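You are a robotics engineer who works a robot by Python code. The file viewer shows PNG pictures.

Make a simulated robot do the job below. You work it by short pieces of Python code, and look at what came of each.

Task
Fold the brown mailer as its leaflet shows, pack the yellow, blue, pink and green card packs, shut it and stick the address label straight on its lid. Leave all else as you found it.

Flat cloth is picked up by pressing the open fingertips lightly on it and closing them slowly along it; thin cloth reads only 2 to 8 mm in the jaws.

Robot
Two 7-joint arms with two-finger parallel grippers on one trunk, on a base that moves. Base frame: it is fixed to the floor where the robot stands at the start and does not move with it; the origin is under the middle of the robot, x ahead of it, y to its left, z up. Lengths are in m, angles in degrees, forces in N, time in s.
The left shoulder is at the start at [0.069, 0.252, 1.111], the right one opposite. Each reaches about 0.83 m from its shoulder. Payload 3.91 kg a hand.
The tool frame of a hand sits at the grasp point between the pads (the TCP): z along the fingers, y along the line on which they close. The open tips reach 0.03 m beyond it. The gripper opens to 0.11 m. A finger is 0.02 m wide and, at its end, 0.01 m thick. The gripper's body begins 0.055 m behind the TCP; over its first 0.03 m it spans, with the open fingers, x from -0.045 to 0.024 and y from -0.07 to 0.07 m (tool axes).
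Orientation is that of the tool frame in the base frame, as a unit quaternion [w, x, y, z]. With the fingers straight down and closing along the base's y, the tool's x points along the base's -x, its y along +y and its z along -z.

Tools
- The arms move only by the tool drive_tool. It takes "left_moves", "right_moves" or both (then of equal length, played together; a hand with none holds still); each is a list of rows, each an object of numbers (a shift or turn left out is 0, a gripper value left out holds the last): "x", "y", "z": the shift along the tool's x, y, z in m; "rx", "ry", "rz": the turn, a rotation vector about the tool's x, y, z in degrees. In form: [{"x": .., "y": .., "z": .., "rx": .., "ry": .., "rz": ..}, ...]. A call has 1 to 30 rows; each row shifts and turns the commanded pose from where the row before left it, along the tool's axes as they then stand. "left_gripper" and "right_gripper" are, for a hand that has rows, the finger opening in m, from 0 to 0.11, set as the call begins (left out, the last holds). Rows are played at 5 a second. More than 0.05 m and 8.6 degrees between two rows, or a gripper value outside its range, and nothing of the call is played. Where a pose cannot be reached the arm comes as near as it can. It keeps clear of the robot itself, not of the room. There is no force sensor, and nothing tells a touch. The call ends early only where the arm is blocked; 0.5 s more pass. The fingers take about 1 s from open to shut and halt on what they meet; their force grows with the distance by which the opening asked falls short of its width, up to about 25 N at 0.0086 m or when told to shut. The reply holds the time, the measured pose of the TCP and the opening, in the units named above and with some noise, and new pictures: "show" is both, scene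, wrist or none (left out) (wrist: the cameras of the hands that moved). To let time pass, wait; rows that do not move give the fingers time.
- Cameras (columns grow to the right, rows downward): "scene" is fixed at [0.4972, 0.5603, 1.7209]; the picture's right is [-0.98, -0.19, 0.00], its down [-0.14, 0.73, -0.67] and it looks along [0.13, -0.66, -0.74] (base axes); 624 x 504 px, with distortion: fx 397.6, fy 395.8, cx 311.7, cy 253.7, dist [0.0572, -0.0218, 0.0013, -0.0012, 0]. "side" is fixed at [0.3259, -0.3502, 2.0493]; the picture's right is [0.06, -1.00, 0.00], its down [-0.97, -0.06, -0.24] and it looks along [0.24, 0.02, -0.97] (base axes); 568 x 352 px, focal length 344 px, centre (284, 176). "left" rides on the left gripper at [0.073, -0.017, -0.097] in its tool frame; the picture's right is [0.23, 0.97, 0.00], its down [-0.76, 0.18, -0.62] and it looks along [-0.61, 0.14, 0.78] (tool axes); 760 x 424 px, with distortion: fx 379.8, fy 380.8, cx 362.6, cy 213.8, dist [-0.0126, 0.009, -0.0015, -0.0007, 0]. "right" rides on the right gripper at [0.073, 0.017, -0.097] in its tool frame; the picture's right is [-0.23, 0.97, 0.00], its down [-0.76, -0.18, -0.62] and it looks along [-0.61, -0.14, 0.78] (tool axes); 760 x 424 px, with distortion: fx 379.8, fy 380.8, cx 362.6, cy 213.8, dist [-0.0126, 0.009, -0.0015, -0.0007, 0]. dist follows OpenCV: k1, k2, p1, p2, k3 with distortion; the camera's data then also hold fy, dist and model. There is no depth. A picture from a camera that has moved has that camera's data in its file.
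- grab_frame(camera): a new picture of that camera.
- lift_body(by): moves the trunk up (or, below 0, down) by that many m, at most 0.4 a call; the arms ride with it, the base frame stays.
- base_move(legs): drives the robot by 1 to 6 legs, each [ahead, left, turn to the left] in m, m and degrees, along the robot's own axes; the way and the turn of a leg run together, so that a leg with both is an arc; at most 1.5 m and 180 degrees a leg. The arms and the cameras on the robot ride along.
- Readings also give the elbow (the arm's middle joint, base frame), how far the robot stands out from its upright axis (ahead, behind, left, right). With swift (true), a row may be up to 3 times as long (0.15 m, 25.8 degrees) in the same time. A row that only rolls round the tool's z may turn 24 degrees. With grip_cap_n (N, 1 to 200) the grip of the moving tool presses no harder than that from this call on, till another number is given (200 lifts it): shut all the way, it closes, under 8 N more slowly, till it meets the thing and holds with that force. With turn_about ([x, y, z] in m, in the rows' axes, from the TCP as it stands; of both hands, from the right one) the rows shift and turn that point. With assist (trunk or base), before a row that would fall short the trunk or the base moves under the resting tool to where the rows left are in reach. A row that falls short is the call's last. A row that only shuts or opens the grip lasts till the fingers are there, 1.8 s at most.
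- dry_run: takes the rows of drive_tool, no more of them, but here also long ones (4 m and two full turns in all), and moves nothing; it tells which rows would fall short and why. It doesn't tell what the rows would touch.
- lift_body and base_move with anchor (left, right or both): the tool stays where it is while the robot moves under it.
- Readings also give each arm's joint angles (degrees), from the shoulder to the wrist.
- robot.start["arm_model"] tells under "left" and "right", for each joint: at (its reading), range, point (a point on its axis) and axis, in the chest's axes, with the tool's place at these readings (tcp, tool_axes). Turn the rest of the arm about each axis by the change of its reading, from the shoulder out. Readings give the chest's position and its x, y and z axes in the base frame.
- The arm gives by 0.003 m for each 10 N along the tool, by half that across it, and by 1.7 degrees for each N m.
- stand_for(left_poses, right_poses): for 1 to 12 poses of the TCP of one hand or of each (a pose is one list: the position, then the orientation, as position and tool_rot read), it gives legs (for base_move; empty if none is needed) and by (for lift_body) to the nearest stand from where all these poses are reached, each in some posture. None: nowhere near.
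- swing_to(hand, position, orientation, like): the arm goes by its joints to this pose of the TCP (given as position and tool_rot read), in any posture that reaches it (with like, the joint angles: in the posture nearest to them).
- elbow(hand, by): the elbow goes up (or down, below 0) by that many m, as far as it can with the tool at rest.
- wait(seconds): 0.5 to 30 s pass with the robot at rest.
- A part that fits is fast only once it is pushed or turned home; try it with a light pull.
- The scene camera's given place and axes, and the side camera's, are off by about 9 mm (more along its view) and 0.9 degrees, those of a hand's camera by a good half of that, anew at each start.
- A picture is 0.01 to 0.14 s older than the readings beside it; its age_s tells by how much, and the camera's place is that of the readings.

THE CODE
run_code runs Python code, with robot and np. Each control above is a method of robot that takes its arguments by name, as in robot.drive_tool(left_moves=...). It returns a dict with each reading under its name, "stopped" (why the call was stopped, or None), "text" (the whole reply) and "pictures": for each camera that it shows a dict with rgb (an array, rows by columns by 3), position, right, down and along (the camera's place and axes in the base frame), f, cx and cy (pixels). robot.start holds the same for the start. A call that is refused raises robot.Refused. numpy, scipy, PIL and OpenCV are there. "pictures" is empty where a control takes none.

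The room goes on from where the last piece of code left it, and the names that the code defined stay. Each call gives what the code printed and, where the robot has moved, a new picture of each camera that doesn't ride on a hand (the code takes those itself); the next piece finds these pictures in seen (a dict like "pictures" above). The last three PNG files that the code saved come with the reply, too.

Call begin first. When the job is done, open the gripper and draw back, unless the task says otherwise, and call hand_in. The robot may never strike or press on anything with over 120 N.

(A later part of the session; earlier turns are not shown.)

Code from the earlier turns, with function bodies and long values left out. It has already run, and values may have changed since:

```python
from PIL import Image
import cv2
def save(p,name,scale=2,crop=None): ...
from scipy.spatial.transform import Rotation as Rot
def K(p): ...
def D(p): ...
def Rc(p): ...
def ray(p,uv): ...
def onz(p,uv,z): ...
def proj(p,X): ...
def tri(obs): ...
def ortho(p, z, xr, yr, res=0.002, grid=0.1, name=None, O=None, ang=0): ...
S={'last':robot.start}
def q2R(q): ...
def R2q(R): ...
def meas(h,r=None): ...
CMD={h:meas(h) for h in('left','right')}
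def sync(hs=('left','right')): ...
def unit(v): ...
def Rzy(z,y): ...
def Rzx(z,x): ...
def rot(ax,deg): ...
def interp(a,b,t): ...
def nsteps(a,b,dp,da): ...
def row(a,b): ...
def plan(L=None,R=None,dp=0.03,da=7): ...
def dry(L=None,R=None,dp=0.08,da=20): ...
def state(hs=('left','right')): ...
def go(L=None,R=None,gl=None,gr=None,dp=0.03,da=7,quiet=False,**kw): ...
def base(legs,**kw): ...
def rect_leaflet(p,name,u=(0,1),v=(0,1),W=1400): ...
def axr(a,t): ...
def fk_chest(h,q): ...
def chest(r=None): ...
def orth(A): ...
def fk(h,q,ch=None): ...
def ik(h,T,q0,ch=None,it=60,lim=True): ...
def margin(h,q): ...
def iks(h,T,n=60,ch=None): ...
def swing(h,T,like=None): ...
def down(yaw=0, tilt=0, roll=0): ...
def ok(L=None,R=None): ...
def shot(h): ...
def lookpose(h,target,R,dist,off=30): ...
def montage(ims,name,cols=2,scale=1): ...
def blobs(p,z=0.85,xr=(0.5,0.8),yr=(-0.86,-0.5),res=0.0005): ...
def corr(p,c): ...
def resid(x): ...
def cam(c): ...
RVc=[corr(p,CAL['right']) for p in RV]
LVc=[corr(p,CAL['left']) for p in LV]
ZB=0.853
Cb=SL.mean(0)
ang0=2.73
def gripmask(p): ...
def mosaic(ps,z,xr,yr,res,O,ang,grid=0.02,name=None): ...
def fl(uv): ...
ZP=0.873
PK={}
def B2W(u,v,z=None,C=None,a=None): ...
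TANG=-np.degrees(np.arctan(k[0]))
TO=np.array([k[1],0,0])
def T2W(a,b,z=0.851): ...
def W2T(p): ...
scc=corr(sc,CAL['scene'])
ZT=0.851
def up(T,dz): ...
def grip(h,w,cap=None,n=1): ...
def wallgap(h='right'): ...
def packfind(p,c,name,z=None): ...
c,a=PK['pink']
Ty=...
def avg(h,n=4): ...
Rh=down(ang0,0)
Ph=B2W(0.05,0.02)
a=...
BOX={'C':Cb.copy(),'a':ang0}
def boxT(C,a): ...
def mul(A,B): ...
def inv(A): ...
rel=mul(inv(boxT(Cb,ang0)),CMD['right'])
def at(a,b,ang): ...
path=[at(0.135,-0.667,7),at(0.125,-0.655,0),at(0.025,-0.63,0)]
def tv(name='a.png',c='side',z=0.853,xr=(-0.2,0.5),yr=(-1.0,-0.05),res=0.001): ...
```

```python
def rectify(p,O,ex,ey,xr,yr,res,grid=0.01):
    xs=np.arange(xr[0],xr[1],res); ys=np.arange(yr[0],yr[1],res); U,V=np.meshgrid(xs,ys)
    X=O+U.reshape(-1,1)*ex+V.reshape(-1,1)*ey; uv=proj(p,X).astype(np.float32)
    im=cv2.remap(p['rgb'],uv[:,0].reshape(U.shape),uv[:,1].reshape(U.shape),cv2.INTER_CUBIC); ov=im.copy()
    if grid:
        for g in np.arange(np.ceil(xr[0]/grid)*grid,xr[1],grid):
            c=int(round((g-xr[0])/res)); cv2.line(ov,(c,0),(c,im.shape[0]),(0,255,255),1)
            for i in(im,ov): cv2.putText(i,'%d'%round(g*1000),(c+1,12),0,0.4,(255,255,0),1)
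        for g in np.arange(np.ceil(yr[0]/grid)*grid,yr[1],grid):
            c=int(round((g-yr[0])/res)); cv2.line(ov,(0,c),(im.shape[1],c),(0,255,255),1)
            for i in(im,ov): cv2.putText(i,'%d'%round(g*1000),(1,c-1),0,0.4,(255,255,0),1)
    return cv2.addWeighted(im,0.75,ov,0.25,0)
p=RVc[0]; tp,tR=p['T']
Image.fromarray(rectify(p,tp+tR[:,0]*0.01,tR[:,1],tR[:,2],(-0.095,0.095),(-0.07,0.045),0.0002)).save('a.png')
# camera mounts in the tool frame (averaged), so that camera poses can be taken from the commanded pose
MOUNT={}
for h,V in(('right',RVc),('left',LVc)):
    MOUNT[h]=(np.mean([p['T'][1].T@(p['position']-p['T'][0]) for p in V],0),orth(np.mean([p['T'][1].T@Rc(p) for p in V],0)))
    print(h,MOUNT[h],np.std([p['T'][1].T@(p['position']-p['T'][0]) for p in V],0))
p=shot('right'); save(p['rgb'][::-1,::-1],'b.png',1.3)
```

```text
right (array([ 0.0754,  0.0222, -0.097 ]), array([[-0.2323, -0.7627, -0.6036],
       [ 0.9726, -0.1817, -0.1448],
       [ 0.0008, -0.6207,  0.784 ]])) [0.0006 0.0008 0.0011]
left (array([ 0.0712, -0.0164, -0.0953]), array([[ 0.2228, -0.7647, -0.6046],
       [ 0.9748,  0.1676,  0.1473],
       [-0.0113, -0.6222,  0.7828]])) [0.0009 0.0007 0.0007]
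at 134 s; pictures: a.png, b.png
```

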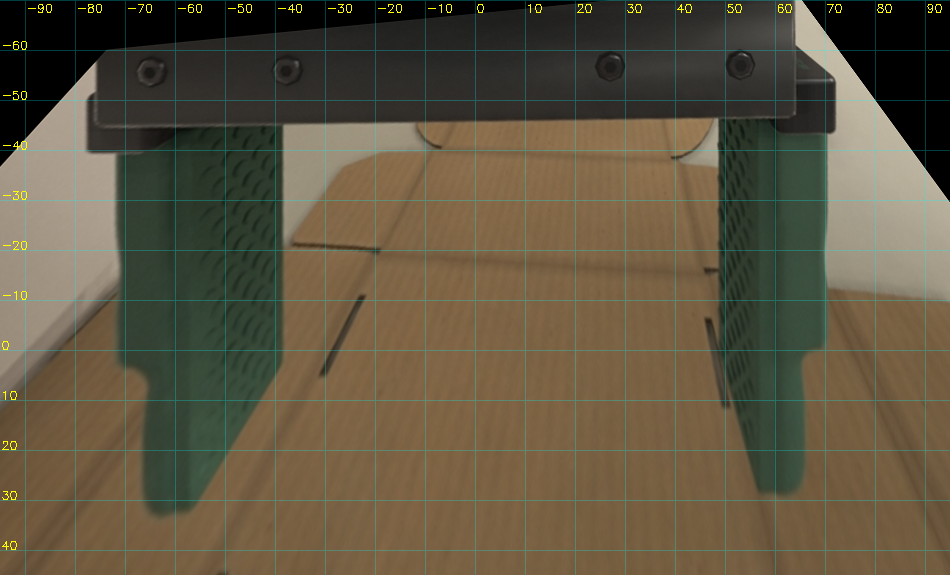

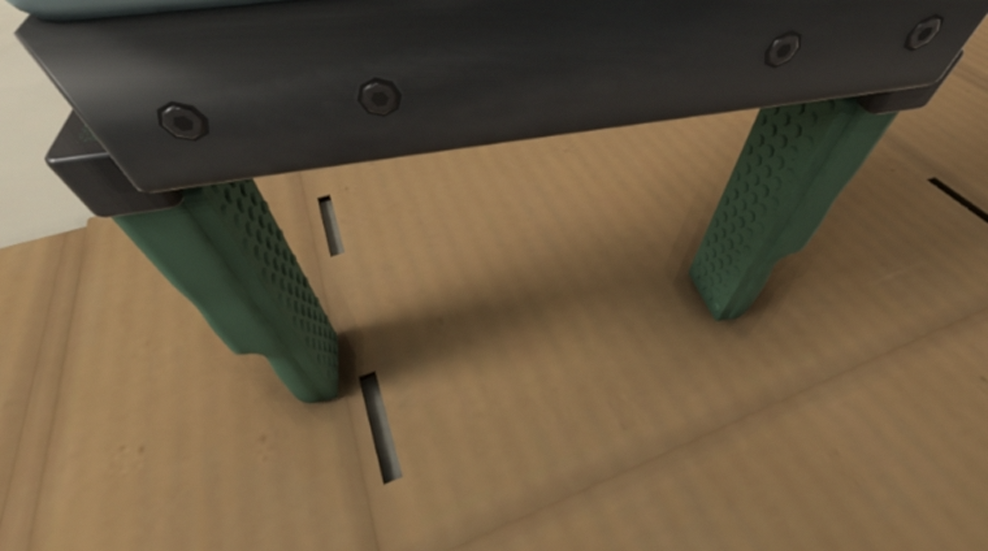

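```python
PAN={}
def addp(n,par,h0,hd,poly): PAN[n]=dict(par=par,h0=np.array([h0[0],h0[1],0])/1000.,hd=np.array([hd[0],hd[1],0.]),poly=np.c_[np.array(poly)/1000.,np.zeros(len(poly))])
addp('base',None,(0,0),(0,1),[(-74,-116),(74,-116),(74,116),(-74,116)])
addp('front','base',(-74,0),(0,1),[(-74,-113),(-74,113),(-147,113),(-147,-113)])
addp('back','base',(74,0),(0,-1),[(74,-113),(74,113),(148,113),(148,-113)])
addp('lid','back',(148,0),(0,-1),[(148,-105),(148,105),(292,105),(292,-105)])
addp('tuck','lid',(292,0),(0,-1),[(292,-100),(292,100),(335,100),(347,94),(352,82),(352,-82),(347,-94),(335,-100)])
for sn,sg in(('L',1),('R',-1)):
    m=lambda P:[(u,v*sg) for u,v in P]
    ear=[(78,113),(78,180),(81,183),(130,183),(142,158),(145,113)]
    addp('eF'+sn,'front',(0,113*sg),(sg,0),m([(-u,v) for u,v in ear]))
    addp('eB'+sn,'back',(0,113*sg),(sg,0),m(ear))
    addp('dust'+sn,'lid',(0,105*sg),(sg,0),m([(150,105),(151,115),(160,133),(180,151),(210,169),(263,169),(287,110),(290,105)]))
    addp('side'+sn,'base',(0,116*sg),(sg,0),m([(-76,116),(76,116),(76,190),(-76,190)]))
    addp('sp'+sn,'side'+sn,(0,190*sg),(sg,0),m([(-72,190),(72,190),(72,197),(-72,197)]))
    addp('in'+sn,'sp'+sn,(0,197*sg),(sg,0),m([(-72,197),(72,197),(68,268),(-68,268)]))
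ANG={n:0. for n in PAN}
def BT(b=None):
    b=b or BOX; return (np.array([b['C'][0],b['C'][1],b.get('z',ZB)]),rot([0,0,1],b['a'])@b.get('tilt',np.eye(3)))
def panT(n,A=None,b=None):
    A=A or ANG; P=PAN[n]
    if P['par'] is None: return BT(b)
    R=axr(P['hd'],np.radians(A[n])); return mul(panT(P['par'],A,b),(P['h0']-R@P['h0'],R))
def pp(n,u,v,w=0,A=None,b=None):
    T=panT(n,A,b); return T[0]+T[1]@np.array([u,v,w])/1000.
def bp(u,v,w=0): return pp('base',u,v,w)
def polys(A=None,b=None):
    out={}
    for n in PAN:
        T=panT(n,A,b); out[n]=PAN[n]['poly']@T[1].T+T[0]
    return out
SLOTUV=[(-39.3,109.8),(39.3,109.8),(-39.3,-109.8),(39.3,-109.8)]
def overlay(p,A=None,b=None,scale=2,crop=None,col=(0,255,255),pts=None):
    im=cv2.resize(p['rgb'],None,fx=scale,fy=scale,interpolation=cv2.INTER_CUBIC); ov=im.copy()
    L=list(polys(A,b).values())+[np.array([pp('base',u+du,v+dv,0,A,b) for du,dv in((-15.5,-2.5),(15.5,-2.5),(15.5,2.5),(-15.5,2.5))]) for u,v in SLOTUV]
    for P in L:
        for i in range(len(P)):
            X=np.linspace(P[i],P[(i+1)%len(P)],14); Y=(X-p['position'])@Rc(p)
            g=(Y[:,2]>0.02)&(np.hypot(Y[:,0],Y[:,1])<1.5*Y[:,2])
            if g.sum()>1:
                uv=((proj(p,X[g])+0.5)*scale-0.5)*8; cv2.polylines(ov,[uv.astype(np.int32)],False,col,1,cv2.LINE_AA,3)
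    if pts is not None:
        for X in pts: cv2.circle(ov,tuple(((proj(p,X)+0.5)*scale).astype(int)),3,(255,0,0),-1)
    im=cv2.addWeighted(im,0.45,ov,0.55,0)
    if crop: im=im[int(crop[1]*scale):int(crop[3]*scale),int(crop[0]*scale):int(crop[2]*scale)]
    if p.get('h'): im=im[::-1,::-1].copy()
    return im
def shot(h,free=False):
    p=cam(h); T=CMD[h] if free else meas(h)
    if not free: T=((T[0]+CMD[h][0])/2,T[1])
    p['T']=T; p['h']=h; c=mul(T,MOUNT[h]); p['position']=c[0]; p['right'],p['down'],p['along']=c[1].T
    return p
def slotfit(ps,upd=True,tol=0.02,verbose=True):
    src=[];dst=[]
    for p in ps:
        res=0.0005; xr=(-0.1,0.1); yr=(-0.16,0.16)
        im=ortho(p,ZB,xr,yr,res,grid=0,O=BOX['C'],ang=BOX['a']); f=im.astype(np.float32)+1
        bg=cv2.medianBlur(im,31).astype(np.float32)+1
        ch=lambda a:(a[...,0]-a[...,2])/a[...,0]
        m=(((f[...,0]<0.78*bg[...,0])|(ch(f)<0.62*ch(bg)))&(bg[...,0]>bg[...,1]*1.1)&(bg[...,0]>40)).astype(np.uint8)
        n,lab,st,ce=cv2.connectedComponentsWithStats(m)
        for i in range(1,n):
            if st[i,4]<200: continue
            (cx,cy),(w,h),an=cv2.minAreaRect(np.argwhere(lab==i)[:,::-1].astype(np.float32)); w,h=sorted((w*res,h*res))
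            if 0.0285<h<0.035 and 0.003<w<0.009:
                uv=np.array([xr[1]-cy*res,yr[1]-cx*res]); d=np.linalg.norm(np.array(SLOTUV)/1000-uv,axis=1)
                if d.min()<tol: src.append(np.array(SLOTUV[d.argmin()])/1000); dst.append(uv)
    src=np.array(src);dst=np.array(dst)
    if len(src)<2 or np.ptp(src,axis=0).max()<0.05: print('too few slots',src,dst); return None
    a=src-src.mean(0);b=dst-dst.mean(0); th=np.arctan2((a[:,0]*b[:,1]-a[:,1]*b[:,0]).sum(),(a*b).sum())
    R2=rot([0,0,1],np.degrees(th))[:2,:2]; t=dst.mean(0)-R2@src.mean(0); e=np.abs(src@R2.T+t-dst).max()
    if upd: BOX['C']=bp(t[0]*1000,t[1]*1000); BOX['a']+=np.degrees(th)
    if verbose: print('slots',len(src),'shift mm',np.round(t*1000,1),'turn',round(np.degrees(th),2),'res',round(e*1000,1),'table',W2T(BOX['C'])[:2],round(BOX['a']-TANG,2))
    return e
BOX={'C':T2W(0.112,-0.665),'a':TANG+9.5}
p=shot('right'); slotfit([p]); save(overlay(p,scale=1.3),'a.png',1)
```

```text
slots 2 shift mm [-1.2 -1.3] turn -0.36 res 0.0 table [ 0.111  -0.6665] 9.14
at 134 s; pictures: a.png
```

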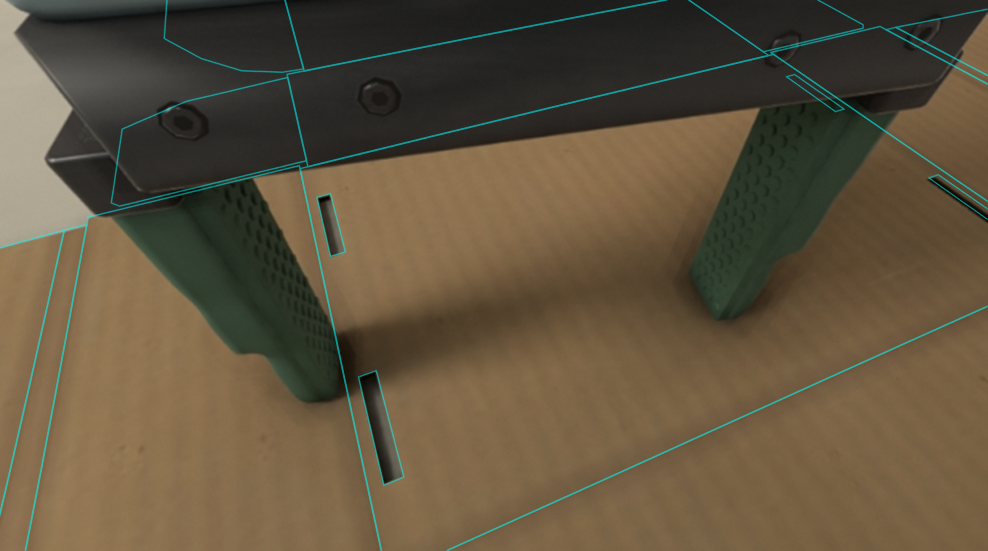

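```python
def gboxes(h,w):
    B={}; s=-1 if h=='left' else 1
    for n,sg in(('+',1),('-',-1)):
        y=lambda t:sorted((sg*w/2,sg*(w/2+t)))
        B['tip'+n]=((-0.0105,0.0105),y(0.0095),(0.003,0.03)); B['fin'+n]=((-0.012,0.012),y(0.015),(-0.055,0.003)); B['car'+n]=((-0.024,0.024),y(0.018),(-0.065,-0.047))
    B['body']=((-0.045,0.024),(-0.07,0.07),(-0.085,-0.055)); B['body2']=((-0.045,0.04),(-0.06,0.06),(-0.135,-0.085)); B['wrist']=((-0.05,0.05),(-0.05,0.05),(-0.24,-0.135))
    B['cam']=((0.055,0.112),(s*0.02-0.03,s*0.02+0.03),(-0.135,-0.08)); B['stalk']=((0.03,0.08),(-0.015,0.025),(-0.15,-0.115))
    return {k:np.array(v) for k,v in B.items()}
def sdbox(X,b):
    c=b.mean(1); q=np.abs(X-c)-(b[:,1]-b[:,0])/2
    return np.linalg.norm(np.maximum(q,0),axis=1)+np.minimum(q.max(1),0)
from matplotlib.path import Path as MPath
```

```text
Traceback (most recent call last):
  File "code31", line 13, in <module>
    from matplotlib.path import Path as MPath
ModuleNotFoundError: No module named 'matplotlib'
at 134 s; pictures: none, as the robot has not moved
```

```python
for n,P in PAN.items():
    Q=(P['poly'][:,:2]*1000).astype(np.float32); lo,hi=Q.min(0),Q.max(0)
    G=[(u,v) for u in np.arange(lo[0]+2,hi[0],4) for v in np.arange(lo[1]+2,hi[1],4) if cv2.pointPolygonTest(Q,(float(u),float(v)),False)>0]
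    for i in range(len(Q)):
        a,b=Q[i],Q[(i+1)%len(Q)]; G+=list(np.linspace(a,b,int(np.linalg.norm(b-a)/2)+2))
    P['pts']=np.c_[np.array(G)/1000.,np.zeros(len(G))]
def corners(b): return np.array([[x,y,z] for x in b[0] for y in b[1] for z in b[2]])
def gpts(h,w,step=0.012):
    out={}
    for k,b in gboxes(h,w).items():
        g=[np.linspace(b[i,0],b[i,1],int((b[i,1]-b[i,0])/step)+2) for i in range(3)]
        X=np.array(np.meshgrid(*g)).reshape(3,-1).T; out[k]=X[sdbox(X,b)>-1e-6]
    return out
ENV={'table':((0,0.6),(-0.95,0.7),(0.80,0.851)),'wall':((-1,1),(-1.2,-0.95),(0,2.5)),'stand':((0.39,0.6),(-0.95,-0.475),(0.851,0.915)),'leaflet':((0.42,0.6),(-0.95,-0.48),(0.9,1.18)),
 'plate':((0.12,0.245),(-0.15,0.025),(0.851,0.865)),'housing':((0.15,0.23),(-0.13,-0.02),(0.851,0.90)),'washer':((0.25,0.29),(-0.27,-0.23),(0.851,0.856)),'printer':((0.04,0.17),(0.25,0.39),(0.851,0.945))}
ENV={k:np.array(v) for k,v in ENV.items()}
def clear(h,T,w,A=None,b=None,thr=0.012,skip=()):
    out=[]; B=gboxes(h,w); Ti=inv(T)
    for n in PAN:
        M=mul(Ti,panT(n,A,b)); X=PAN[n]['pts']@M[1].T+M[0]
        for k,bx in B.items():
            d=sdbox(X,bx).min()
            if d<thr and n not in skip: out.append((k,n,round(d*1000,1)))
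    Rt=rot([0,0,1],-TANG)
    for k,X in gpts(h,w).items():
        Y=(X@T[1].T+T[0]-TO)@Rt.T
        for e,bx in ENV.items():
            d=sdbox(Y,bx).min()
            if d<thr and e not in skip: out.append((k,e,round(d*1000,1)))
    return out
def hh(TL,wl,TR,wr):
    M=mul(inv(TR),TL); best=(1,)
    for k,X in gpts('left',wl).items():
        Y=X@M[1].T+M[0]
        for k2,bx in gboxes('right',wr).items():
            d=sdbox(Y,bx).min()
            if d<best[0]: best=(round(d,3),k,k2)
    return best
def tipT(p,R,off=(0,0,0.03)): return (np.array(p)-R@np.array(off),R)
def bd(u,v,w): return BT()[1]@np.array([u,v,w],float)
Rh=down(BOX['a']+90,0); Th=tipT(bp(22,-30,0.3),Rh)
print(clear('right',up(Th,0.02),0.06))
go(R=up(CMD['right'],0.03),dp=0.015)
if ok(R=[up(Th,0.03),Th]):
    go(R=up(Th,0.03),gr=0.06); p=shot('right',True); slotfit([p]); save(overlay(p,scale=1.3),'a.png',1)
Rl=Rzx(bd(0.62,-0.74,-0.26),[0,0,1])
for th in (0,30,60,90,120):
    A=dict(ANG,front=th); T=tipT(pp('front',-132,88,-11,A),Rl)
    q,k=ik('left',T,S['last']['left_joint angles']); print(th,k,np.round(q),clear('left',T,0,A),hh(T,0,Th,0.06))
```

```text
[]
right p [ 0.5769 -0.6143  0.9102] err mm [-0.1  0.3 -0.8] deg [ 0.  -0.   0.3] w 0.1095 q [118.3, 59.2, -93.0, 109.9, 88.9, -87.2, 44.9] elb [0.3181, -0.784, 1.1136]
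right p [ 0.6304 -0.7035  0.9149] err mm [1.1 0.5 1.6] deg [-0.2 -0.   0.1] w 0.0602 q [119.3, 57.0, -91.8, 88.8, 90.0, -88.7, -72.8] elb [0.3314, -0.7768, 1.1124]
too few slots [] []
0 False [ -1. -23. -49.  94. -43. -22. 172.] [('tip+', 'front', np.float64(-4.4)), ('fin+', 'front', np.float64(1.0)), ('tip-', 'front', np.float64(-4.0)), ('fin-', 'front', np.float64(-3.7)), ('tip+', 'eFL', np.float64(6.6)), ('fin+', 'eFL', np.float64(6.1)), ('tip-', 'eFL', np.float64(-0.0)), ('fin-', 'eFL', np.float64(-5.2))] (np.float64(0.138), 'tip-', 'body')
30 False [  1. -23. -53.  97. -44. -28. 172.] [('tip+', 'front', np.float64(1.9)), ('fin+', 'front', np.float64(7.4)), ('tip-', 'front', np.float64(-1.0)), ('fin-', 'front', np.float64(-0.6)), ('tip+', 'eFL', np.float64(11.6)), ('fin+', 'eFL', np.float64(11.7)), ('tip-', 'eFL', np.float64(2.1)), ('fin-', 'eFL', np.float64(-0.7))] (np.float64(0.12), 'tip-', 'body')
60 False [  6. -23. -54.  99. -41. -35. 172.] [('tip+', 'front', np.float64(4.6)), ('tip-', 'front', np.float64(-0.8)), ('fin-', 'front', np.float64(5.7)), ('tip-', 'eFL', np.float64(9.0)), ('fin-', 'eFL', np.float64(6.6))] (np.float64(0.099), 'tip+', 'body')
90 False [ 14. -23. -52.  99. -37. -40. 172.] [('tip+', 'front', np.float64(9.4)), ('tip-', 'front', np.float64(2.3))] (np.float64(0.079), 'tip+', 'body')
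120 False [ 21. -23. -48.  97. -33. -41. 172.] [('tip+', 'front', np.float64(7.6)), ('tip-', 'front', np.float64(1.7))] (np.float64(0.069), 'tip+', 'body')
at 138 s; pictures: scene, side, a.png
```

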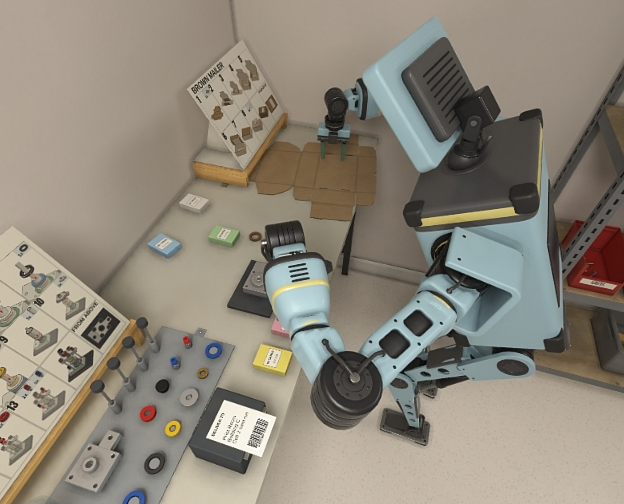

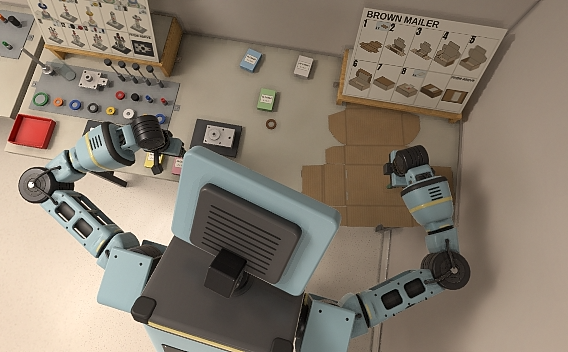

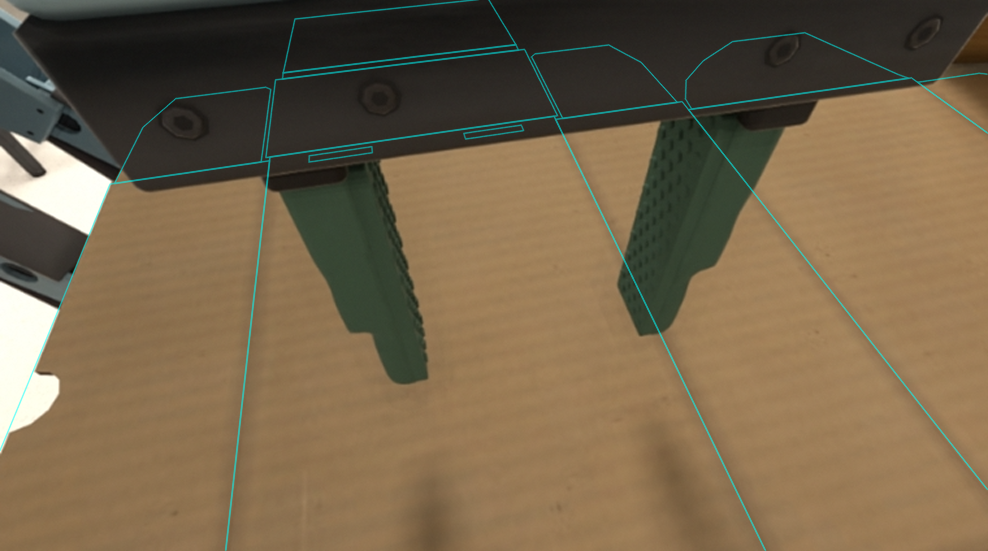

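```python
def fingerdist(h,T,w,names,A=None,b=None,parts=('tip+','tip-','fin+','fin-')):
    B=gboxes(h,w); Ti=inv(T); d=1
    for n in names:
        M=mul(Ti,panT(n,A,b)); X=PAN[n]['pts']@M[1].T+M[0]
        for k in parts: d=min(d,sdbox(X,B[k]).min())
    return d
def touch(h,R,n,u,v,A,names=None,w=0,side=-1,gap=0.002,off=(0,0,0.03),parts=('tip+','tip-','fin+','fin-')):
    # pose of the tool with its tip over panel point (u,v), touching the panel from the outer (side=-1) or inner face
    names=names or [n]; lo,hi=0.,60.
    for i in range(9):
        m=(lo+hi)/2; T=tipT(pp(n,u,v,side*m,A),R,off)
        if fingerdist(h,T,w,names,A,parts=parts)<gap: lo=m
        else: hi=m
    return tipT(pp(n,u,v,side*hi,A),R,off)
def ikpath(h,path,q=None,verbose=True):
    q=np.array(S['last'][h+'_joint angles']) if q is None else q; prev=CMD[h]; out=[]
    for T in path:
        n=nsteps(prev,T,0.04,10)
        for j in range(n): q,k=ik(h,interp(prev,T,(j+1)/n),q)
        prev=T; out.append((k,q.copy()))
        if verbose: print(k,np.round(q),'elbow',np.round(W2T(fk(h,q)[2][3]),2))
    return out
Rl=down(BOX['a']-48,68)
path=[]
for th in (0,15,30,45,60,75,90,105,120):
    A=dict(ANG,front=th); T=touch('left',Rl,'front',-132,80,A,['front','eFL']); path.append(T)
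    print(th,W2T(T[0]),[c for c in clear('left',T,0,A) if c[1] not in('front','eFL') or c[0][:3] not in('tip','fin')],hh(T,0,Th,0.06))
pre=(path[0][0]-Rl[:,2]*0.05+[0,0,-0.025],Rl)
way=[(T2W(-0.03,-0.25,1.0),down(-40,25)),(pre[0]+[-0.01,0.02,0.10],down(BOX['a']-48,55)),pre]
ikpath('left',way+path); print(ok(L=way+path))
```

```text
0 [-0.0537 -0.591   0.8346] [('body', 'eFL', np.float64(4.2))] (np.float64(0.146), 'tip+', 'body')
15 [-0.0578 -0.5917  0.856 ] [('body', 'eFL', np.float64(11.7))] (np.float64(0.134), 'tip+', 'body')
30 [-0.0555 -0.5913  0.8766] [] (np.float64(0.12), 'tip+', 'body')
45 [-0.0477 -0.59    0.8943] [] (np.float64(0.107), 'tip+', 'body')
60 [-0.0375 -0.5884  0.9071] [] (np.float64(0.095), 'tip+', 'body')
75 [-0.0234 -0.5861  0.917 ] [] (np.float64(0.083), 'tip+', 'body')
90 [-0.0073 -0.5835  0.9222] [] (np.float64(0.072), 'tip-', 'body')
105 [ 0.0099 -0.5808  0.9226] [] (np.float64(0.063), 'tip-', 'body')
120 [ 0.0232 -0.5786  0.9197] [] (np.float64(0.06), 'tip-', 'body')
True [131.  27. -86. 141.  79. -86.  88.] elbow [0.03 0.07 1.18]
False [ 109.  -23. -100.  105.   26.  -95.   97.] elbow [-0.01 -0.2   1.06]
False [  86.  -23. -112.   93.   -8.  -88.   95.] elbow [-0.06 -0.2   0.94]
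False [  83.  -23. -105.   85.  -11.  -80.   88.] elbow [-0.07 -0.2   0.93]
False [  82.  -23. -102.   87.  -11.  -82.   84.] elbow [-0.07 -0.2   0.93]
False [ 82. -23. -99.  89. -10. -83.  81.] elbow [-0.07 -0.2   0.93]
True [ 84. -23. -97.  91.  -9. -84.  79.] elbow [-0.06 -0.2   0.94]
True [ 85. -22. -95.  91.  -7. -84.  78.] elbow [-0.05 -0.2   0.95]
True [ 87. -21. -93.  92.  -6. -83.  76.] elbow [-0.05 -0.19  0.95]
True [ 88. -20. -91.  92.  -5. -81.  76.] elbow [-0.04 -0.19  0.96]
True [ 89. -19. -90.  91.  -4. -79.  75.] elbow [-0.03 -0.18  0.96]
True [ 89. -18. -90.  90.  -4. -77.  75.] elbow [-0.03 -0.17  0.96]
left hand would fall short: row 6, 7, 8, 9, 10, 11, 12, 13, 14, 15, 16, 17, 18 (row 6: the arm would meet the robot's body; short by 0.021 m and 2.0 degrees; no clear posture reaches the last pose from here; it does with the base -0.1 m ahead and 0.0 to the left; it does with the tool turned by [-4.0, 4.0, -14.0] degrees about the base axes; with assist the robot looks for a place from which the rows are in reach)
False
at 138 s; pictures: scene, side
```

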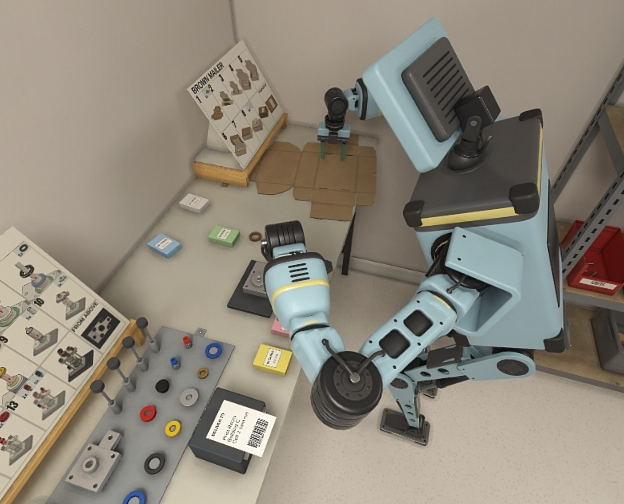

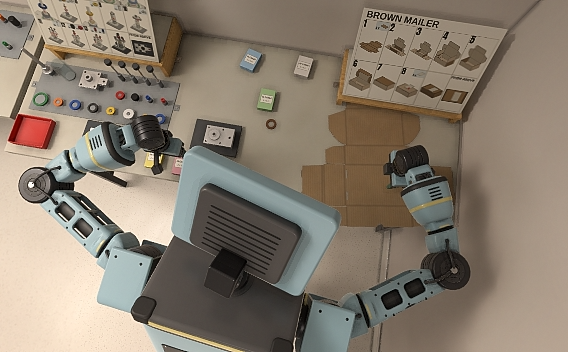

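```python
Rh=down(BOX['a'],0); Th=tipT(bp(45,10,0.3),Rh)
go(R=up(Th,0.03),gr=0.11); go(R=up(Th,0.003),dp=0.01); go(R=up(Th,-0.005),dp=0.003)
p0=shot('right')
go(R=(CMD['right'][0]+rot([0,0,1],TANG)@[-0.03,0.005,0],Rh),dp=0.004)
p1=shot('right'); print(avg('right'))
montage([p0['rgb'][::-1,::-1],p1['rgb'][::-1,::-1]],'a.png',2)
slotfit([p1],tol=0.035)
```

```text
right p [ 0.6495 -0.6625  0.9135] err mm [-1.1  0.6  0.2] deg [-0.1  0.1  0.3] w 0.1101 q [120.0, 51.4, -91.6, 88.3, 90.3, -89.2, 22.1] elb [0.3599, -0.7629, 1.1093]
right p [ 0.6506 -0.6633  0.8871] err mm [-0.  -0.2  0.8] deg [-0.2  0.2  0.4] w 0.1101 q [118.7, 51.2, -94.1, 87.8, 89.7, -85.7, 21.7] elb [0.3601, -0.761, 1.1005]
right p [ 0.6514 -0.6632  0.8817] err mm [ 0.8 -0.1  3.4] deg [0.1 0.  0.3] w 0.1099 q [118.0, 51.4, -94.0, 87.9, 89.4, -85.1, 21.6] elb [0.3595, -0.76, 1.1011]
right p [ 0.6229 -0.6551  0.883 ] err mm [ 1.5 -0.5  4.7] deg [ 0.  -0.1  0.2] w 0.1101 q [117.7, 55.5, -93.5, 96.0, 88.6, -85.2, 25.7] elb [0.3397, -0.7737, 1.098]
(array([ 1.4701, -0.5107,  4.6   ]), array([ 0.0023, -0.1145,  0.1797]))
slots 2 shift mm [-13.8   6.9] turn 0.0 res 1.7 table [ 0.0963 -0.6619] 9.14
at 147 s; pictures: scene, side, a.png
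```

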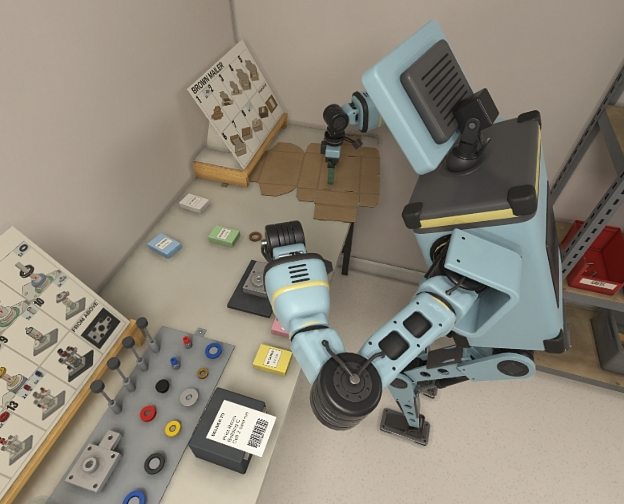

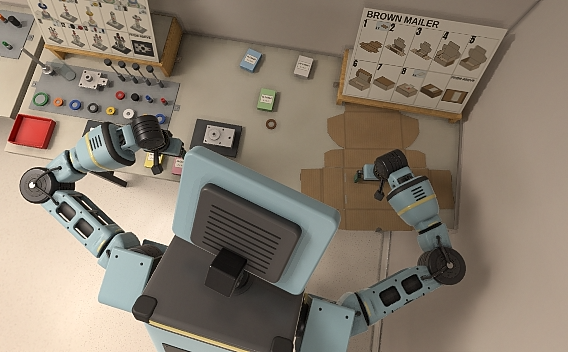

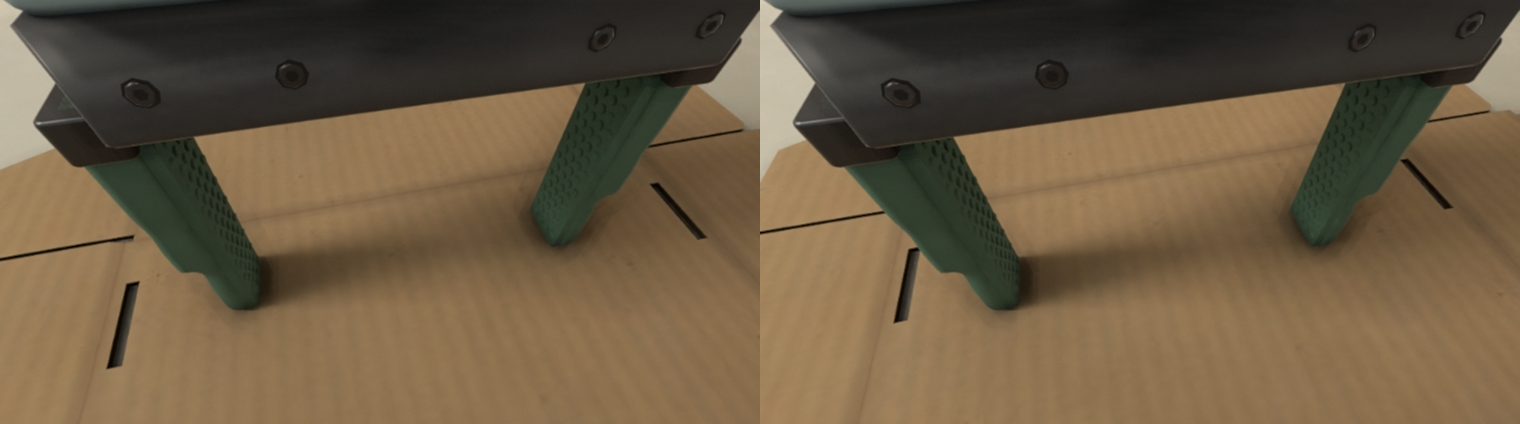

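```python
def look(h='right',tol=0.035,yaw=0,dist=0.33,name=None):
    T=lookpose(h,bp(0,0),down(BOX['a']+yaw,-5),dist,off=27)
    go(**{h[0].upper():T},**{'g'+h[0]:0.11},quiet=True); p=shot(h,True); e=slotfit([p],tol=tol)
    if name: save(overlay(p,scale=1.3),name,1)
    return p
def stroke(u,v,da,db,dang,press=0.005,w=0.11,gain=0.5):
    Rh=down(BOX['a']-dang/2,0); Th=tipT(bp(u,v,0.3),Rh)
    go(R=up(Th,0.025),gr=w,quiet=True); go(R=up(Th,0.003),dp=0.01,quiet=True); go(R=up(Th,-press),dp=0.003,quiet=True)
    d=rot([0,0,1],TANG)@[da,db,0]
    go(R=(CMD['right'][0]+d,rot([0,0,1],dang)@Rh),dp=0.005,da=1.5); print('wall gap',wallgap())
    go(R=up(CMD['right'],0.03),dp=0.012,quiet=True)
    BOX['C']=BOX['C']+d*gain; BOX['a']+=dang*gain
go(R=up(CMD['right'],0.03),dp=0.012,quiet=True)
stroke(125,0,-0.13,0.03,-18)
p=look(name='a.png'); tv('b.png');
```

```text
right p [ 0.5929 -0.6195  0.8826] err mm [ 1.5 -1.1  4.3] deg [ 0.1 -0.1  0.2] w 0.1098 q [117.3, 57.2, -93.9, 106.1, 87.4, -84.9, 43.1] elb [0.3284, -0.7785, 1.0995]
wall gap 0.148
slots 3 shift mm [-1.   5.5] turn 5.77 res 0.1 table [ 0.0304 -0.6413] 5.9
at 159 s; pictures: scene, side, a.png, b.png
```

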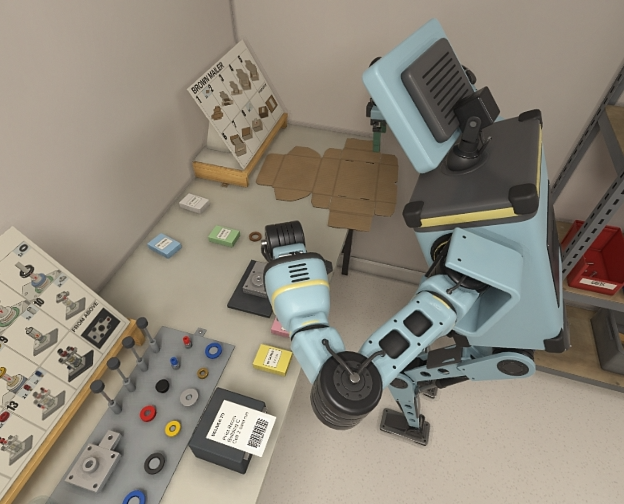

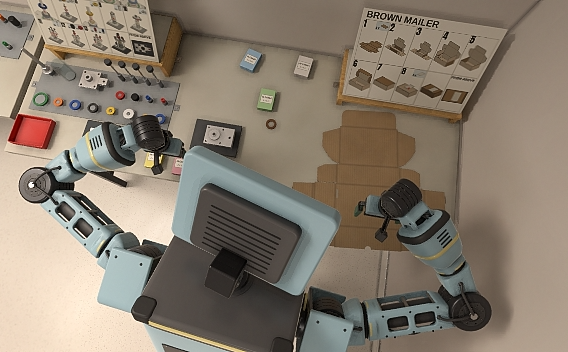

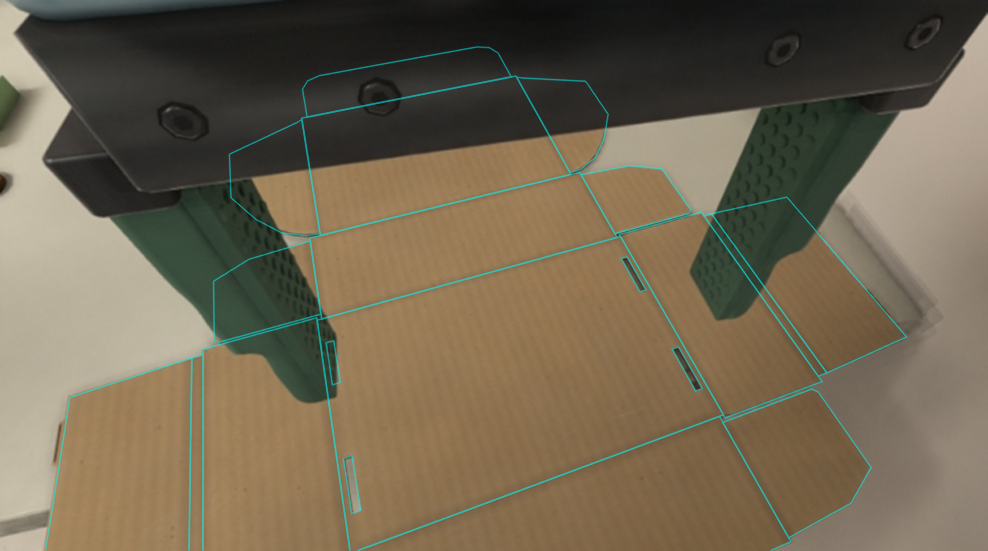

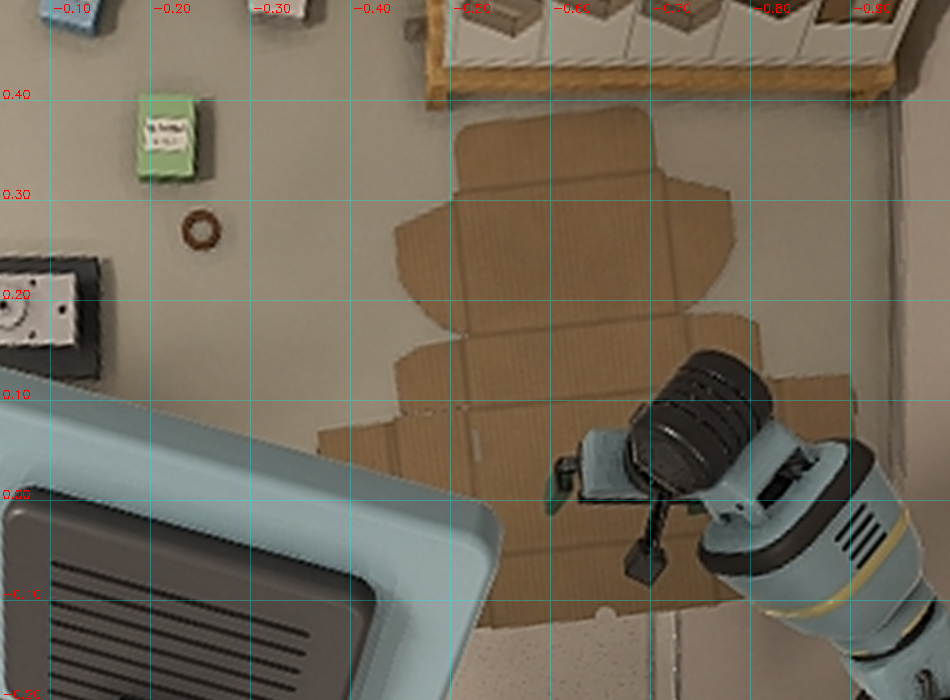

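```python
print(wallgap())
stroke(100,-42,-0.012,0.16,-14)
p=look(dist=0.30); print(wallgap())
t=W2T(BOX['C']); ea=BOX['a']-TANG
stroke(100,-42,2*(0.025-t[0]),min(0.17,2*(-0.475-t[1])),float(np.clip(-3*ea,-14,14)))
p=look(dist=0.30,name='a.png'); print(wallgap()); tv('b.png');
```

```text
0.118
right p [ 0.6349 -0.5231  0.8828] err mm [-0.4  0.6  4.5] deg [ 0.  -0.   0.1] w 0.1093 q [115.1, 41.5, -91.5, 100.7, 86.5, -86.6, 54.8] elb [0.4049, -0.7296, 1.0946]
wall gap 0.205
slots 3 shift mm [ 3.6 -4.6] turn 3.22 res 0.4 table [ 0.0278 -0.566 ] 2.12
0.144
right p [ 0.6449 -0.4452  0.8834] err mm [-1.2  0.6  5.1] deg [ 0.  -0.   0.2] w 0.1098 q [115.7, 30.7, -91.5, 98.5, 86.6, -87.3, 63.2] elb [0.4445, -0.683, 1.0891]
wall gap 0.256
slots 3 shift mm [ 0.9 -8.1] turn 1.0 res 0.3 table [ 0.0257 -0.4891] -0.06
0.193
at 188 s; pictures: scene, side, a.png, b.png
```

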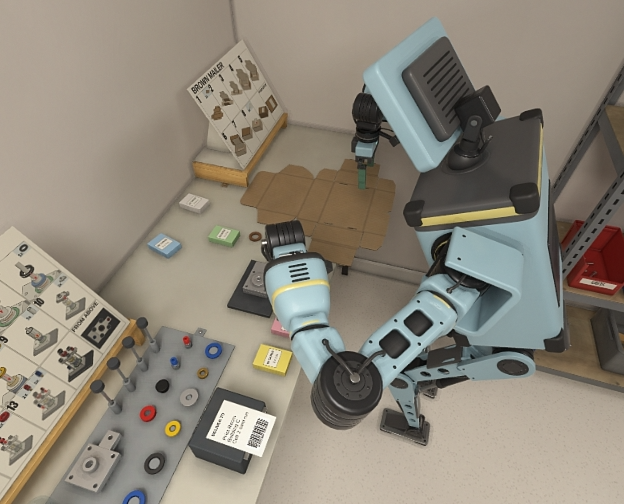

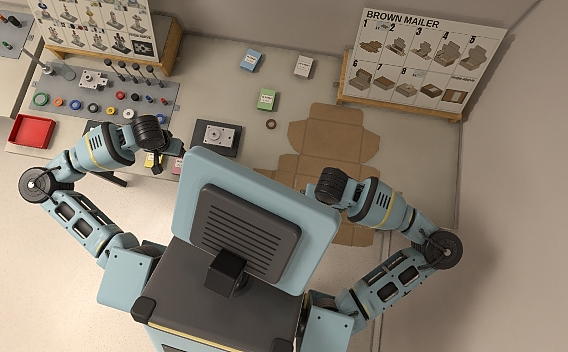

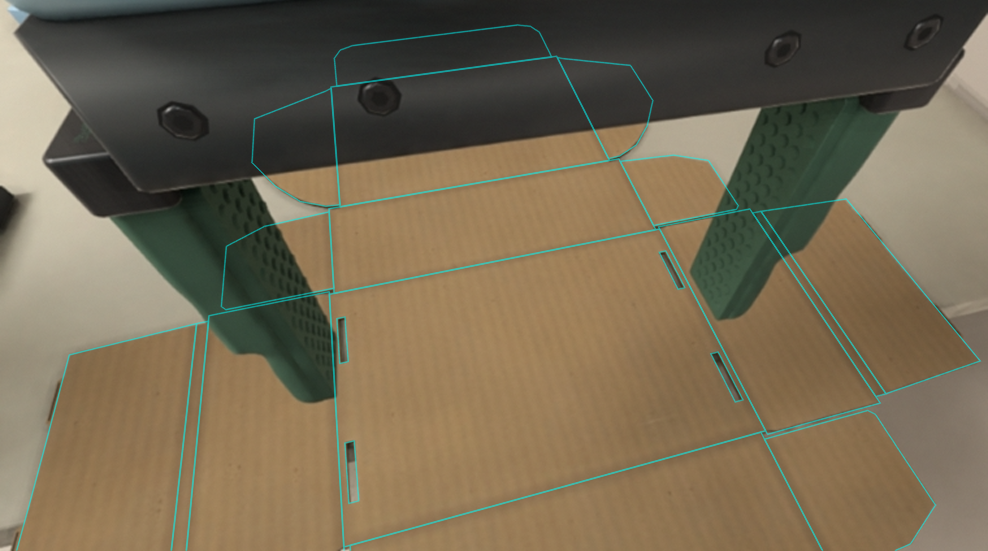

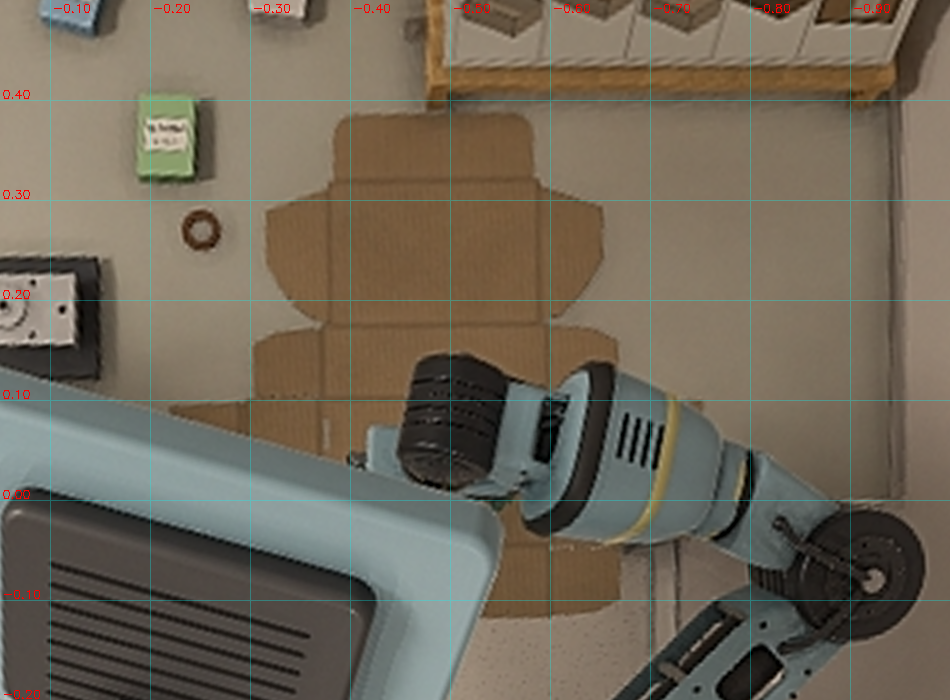

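```python
p=cam('scene'); save(p,'a.png',3,(400,60,624,440))
save(scc,'b.png',3,(400,60,624,440))
for uv in [(492,305),(487,356),(600,400),(560,375)]: print(uv,W2T(onz(p,uv,0)))
print(S['last']['text'])
```

```text
(492, 305) [-0.7185 -0.9142  0.    ]
(487, 356) [-0.6906 -0.5965  0.    ]
(600, 400) [-1.1544 -0.5214  0.    ]
(560, 375) [-1.0051 -0.5952  0.    ]
time: 187.8
left_position: [0.6377, 0.0239, 0.986]
left_tool_rot: [0.002, 0.058, 0.998, 0.001]
left_width: 0.0795
left_joint angles: [127.8, 71.9, -87.8, 124.5, 98.2, -97.2, 58.8]
left_elbow: [0.4815, 0.2872, 1.1333]
right_position: [0.4989, -0.4601, 1.0266]
right_tool_rot: [-0.04, 0.066, 0.997, 0.003]
right_width: 0.1099
right_joint angles: [127.8, 44.4, -79.8, 125.6, 109.7, -100.5, 79.2]
right_elbow: [0.388, -0.7403, 1.1592]
right joints allow a turn about the tool's z of: [110.0, -250.0]
trunk travel left (down, up): [-0.375, 0.139]
robot x, y, heading: [0.1707, -0.2152, -12.0]
stands out: [0.457, 0.299, 0.627, 0.532]
chest position: [0.2208, -0.2259, 1.1213]
chest axes: [[0.8557, -0.1865, -0.4827], [0.2129, 0.9771, 0.0], [0.4716, -0.1028, 0.8758]]
at 188 s; pictures: a.png, b.png
```

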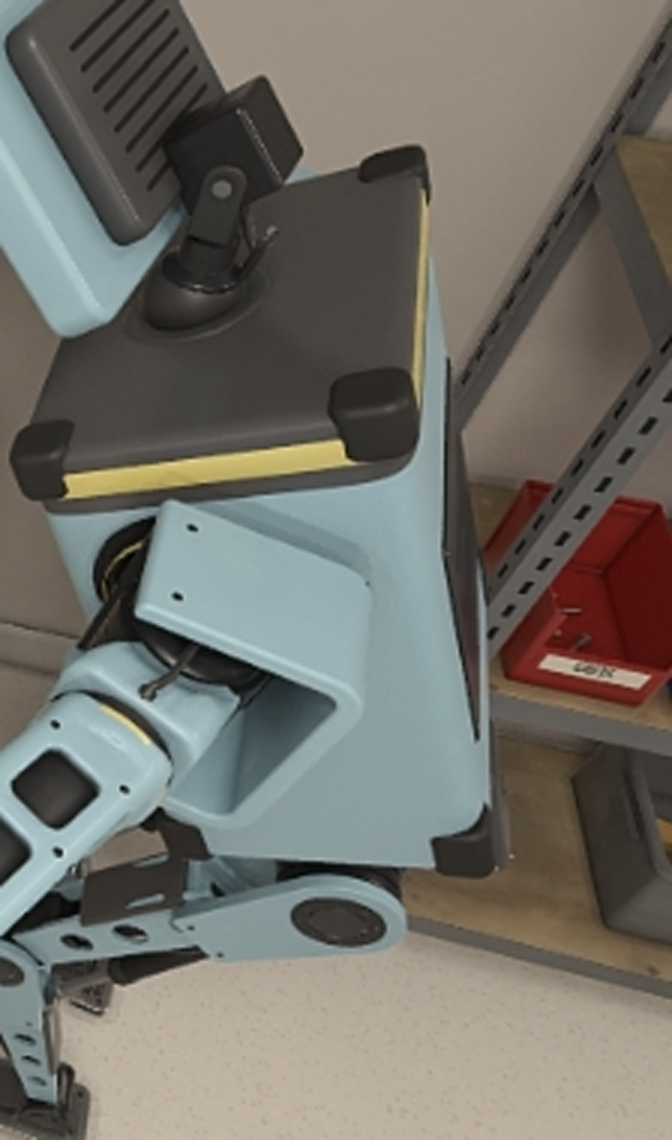

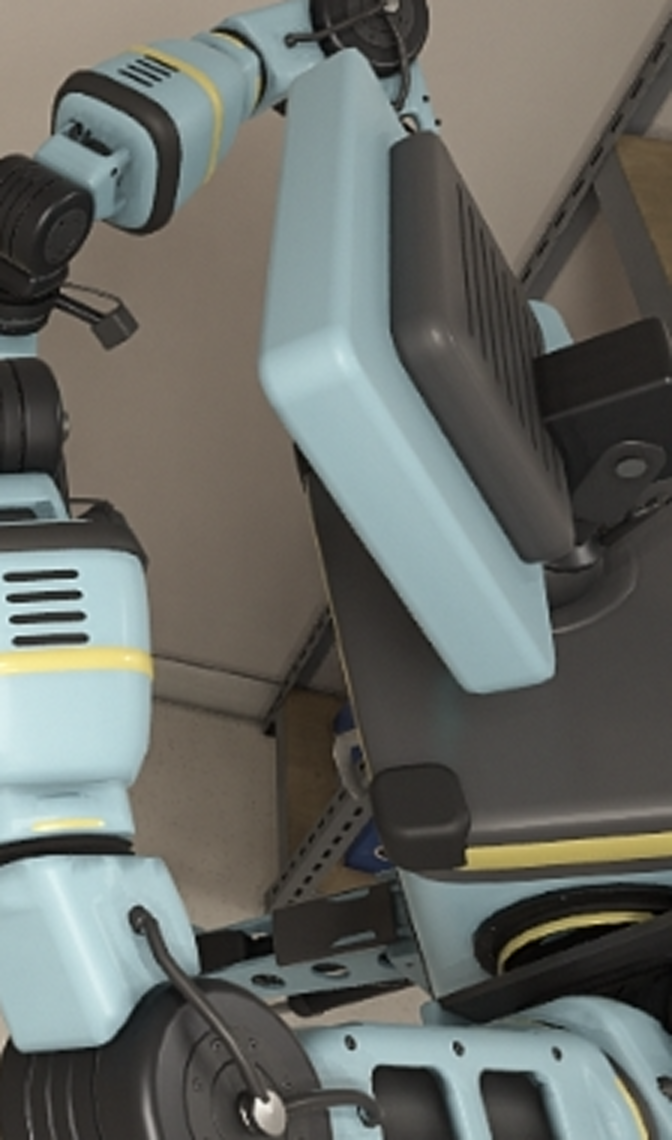

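```python
def robT():
    x,y,hd=S['last']['robot x, y, heading']; t=W2T([x,y,0]); return t[0],t[1],hd-TANG
def stance(a,b,hd,**kw):
    x,y,h0=S['last']['robot x, y, heading']; tg=T2W(a,b); d=rot([0,0,1],-h0)@(tg-[x,y,tg[2]])
    legs=[]
    if np.hypot(d[0],d[1])>0.004: legs.append([float(d[0]),float(d[1]),0])
    if abs(hd+TANG-h0)>0.5: legs.append([0,0,float(hd+TANG-h0)])
    r=robot.base_move(legs=legs,**kw); S['last']=r
    for h in('left','right'):
        ps=[];rs=[]
        for i in range(3): S['last']=robot.wait(seconds=0.5); ps.append(meas(h)[0]); rs.append(meas(h)[1])
        CMD[h]=(np.mean(ps,0),orth(np.mean(rs,0)))
    print(r['stopped'],np.round(robT(),3),'wall gap',wallgap())
go(R=(T2W(0.08,-0.46,1.05),down(TANG,0)),quiet=True)
go(L=(T2W(0.0,0.0,1.04),down(TANG-20,15)),gl=0.0,quiet=True)
stance(-0.42,-0.27,-20); state()
```

```text
None [ -0.423  -0.273 -20.506] wall gap 0.161
left p [ 0.571  -0.1121  1.0391] err mm [0.  0.1 0. ] deg [ 0.  0. -0.] w 0.0 q [133.6, 78.5, -78.4, 142.2, 101.1, -94.0, 50.3] elb [0.5262, 0.2171, 1.141]
right p [ 0.4745 -0.568   1.0503] err mm [0. 0. 0.] deg [ 0. -0. -0.] w 0.1099 q [129.3, 36.2, -80.6, 105.6, 102.6, -102.7, 65.8] elb [0.2438, -0.7549, 1.1695]
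at 196 s; pictures: scene, side
```

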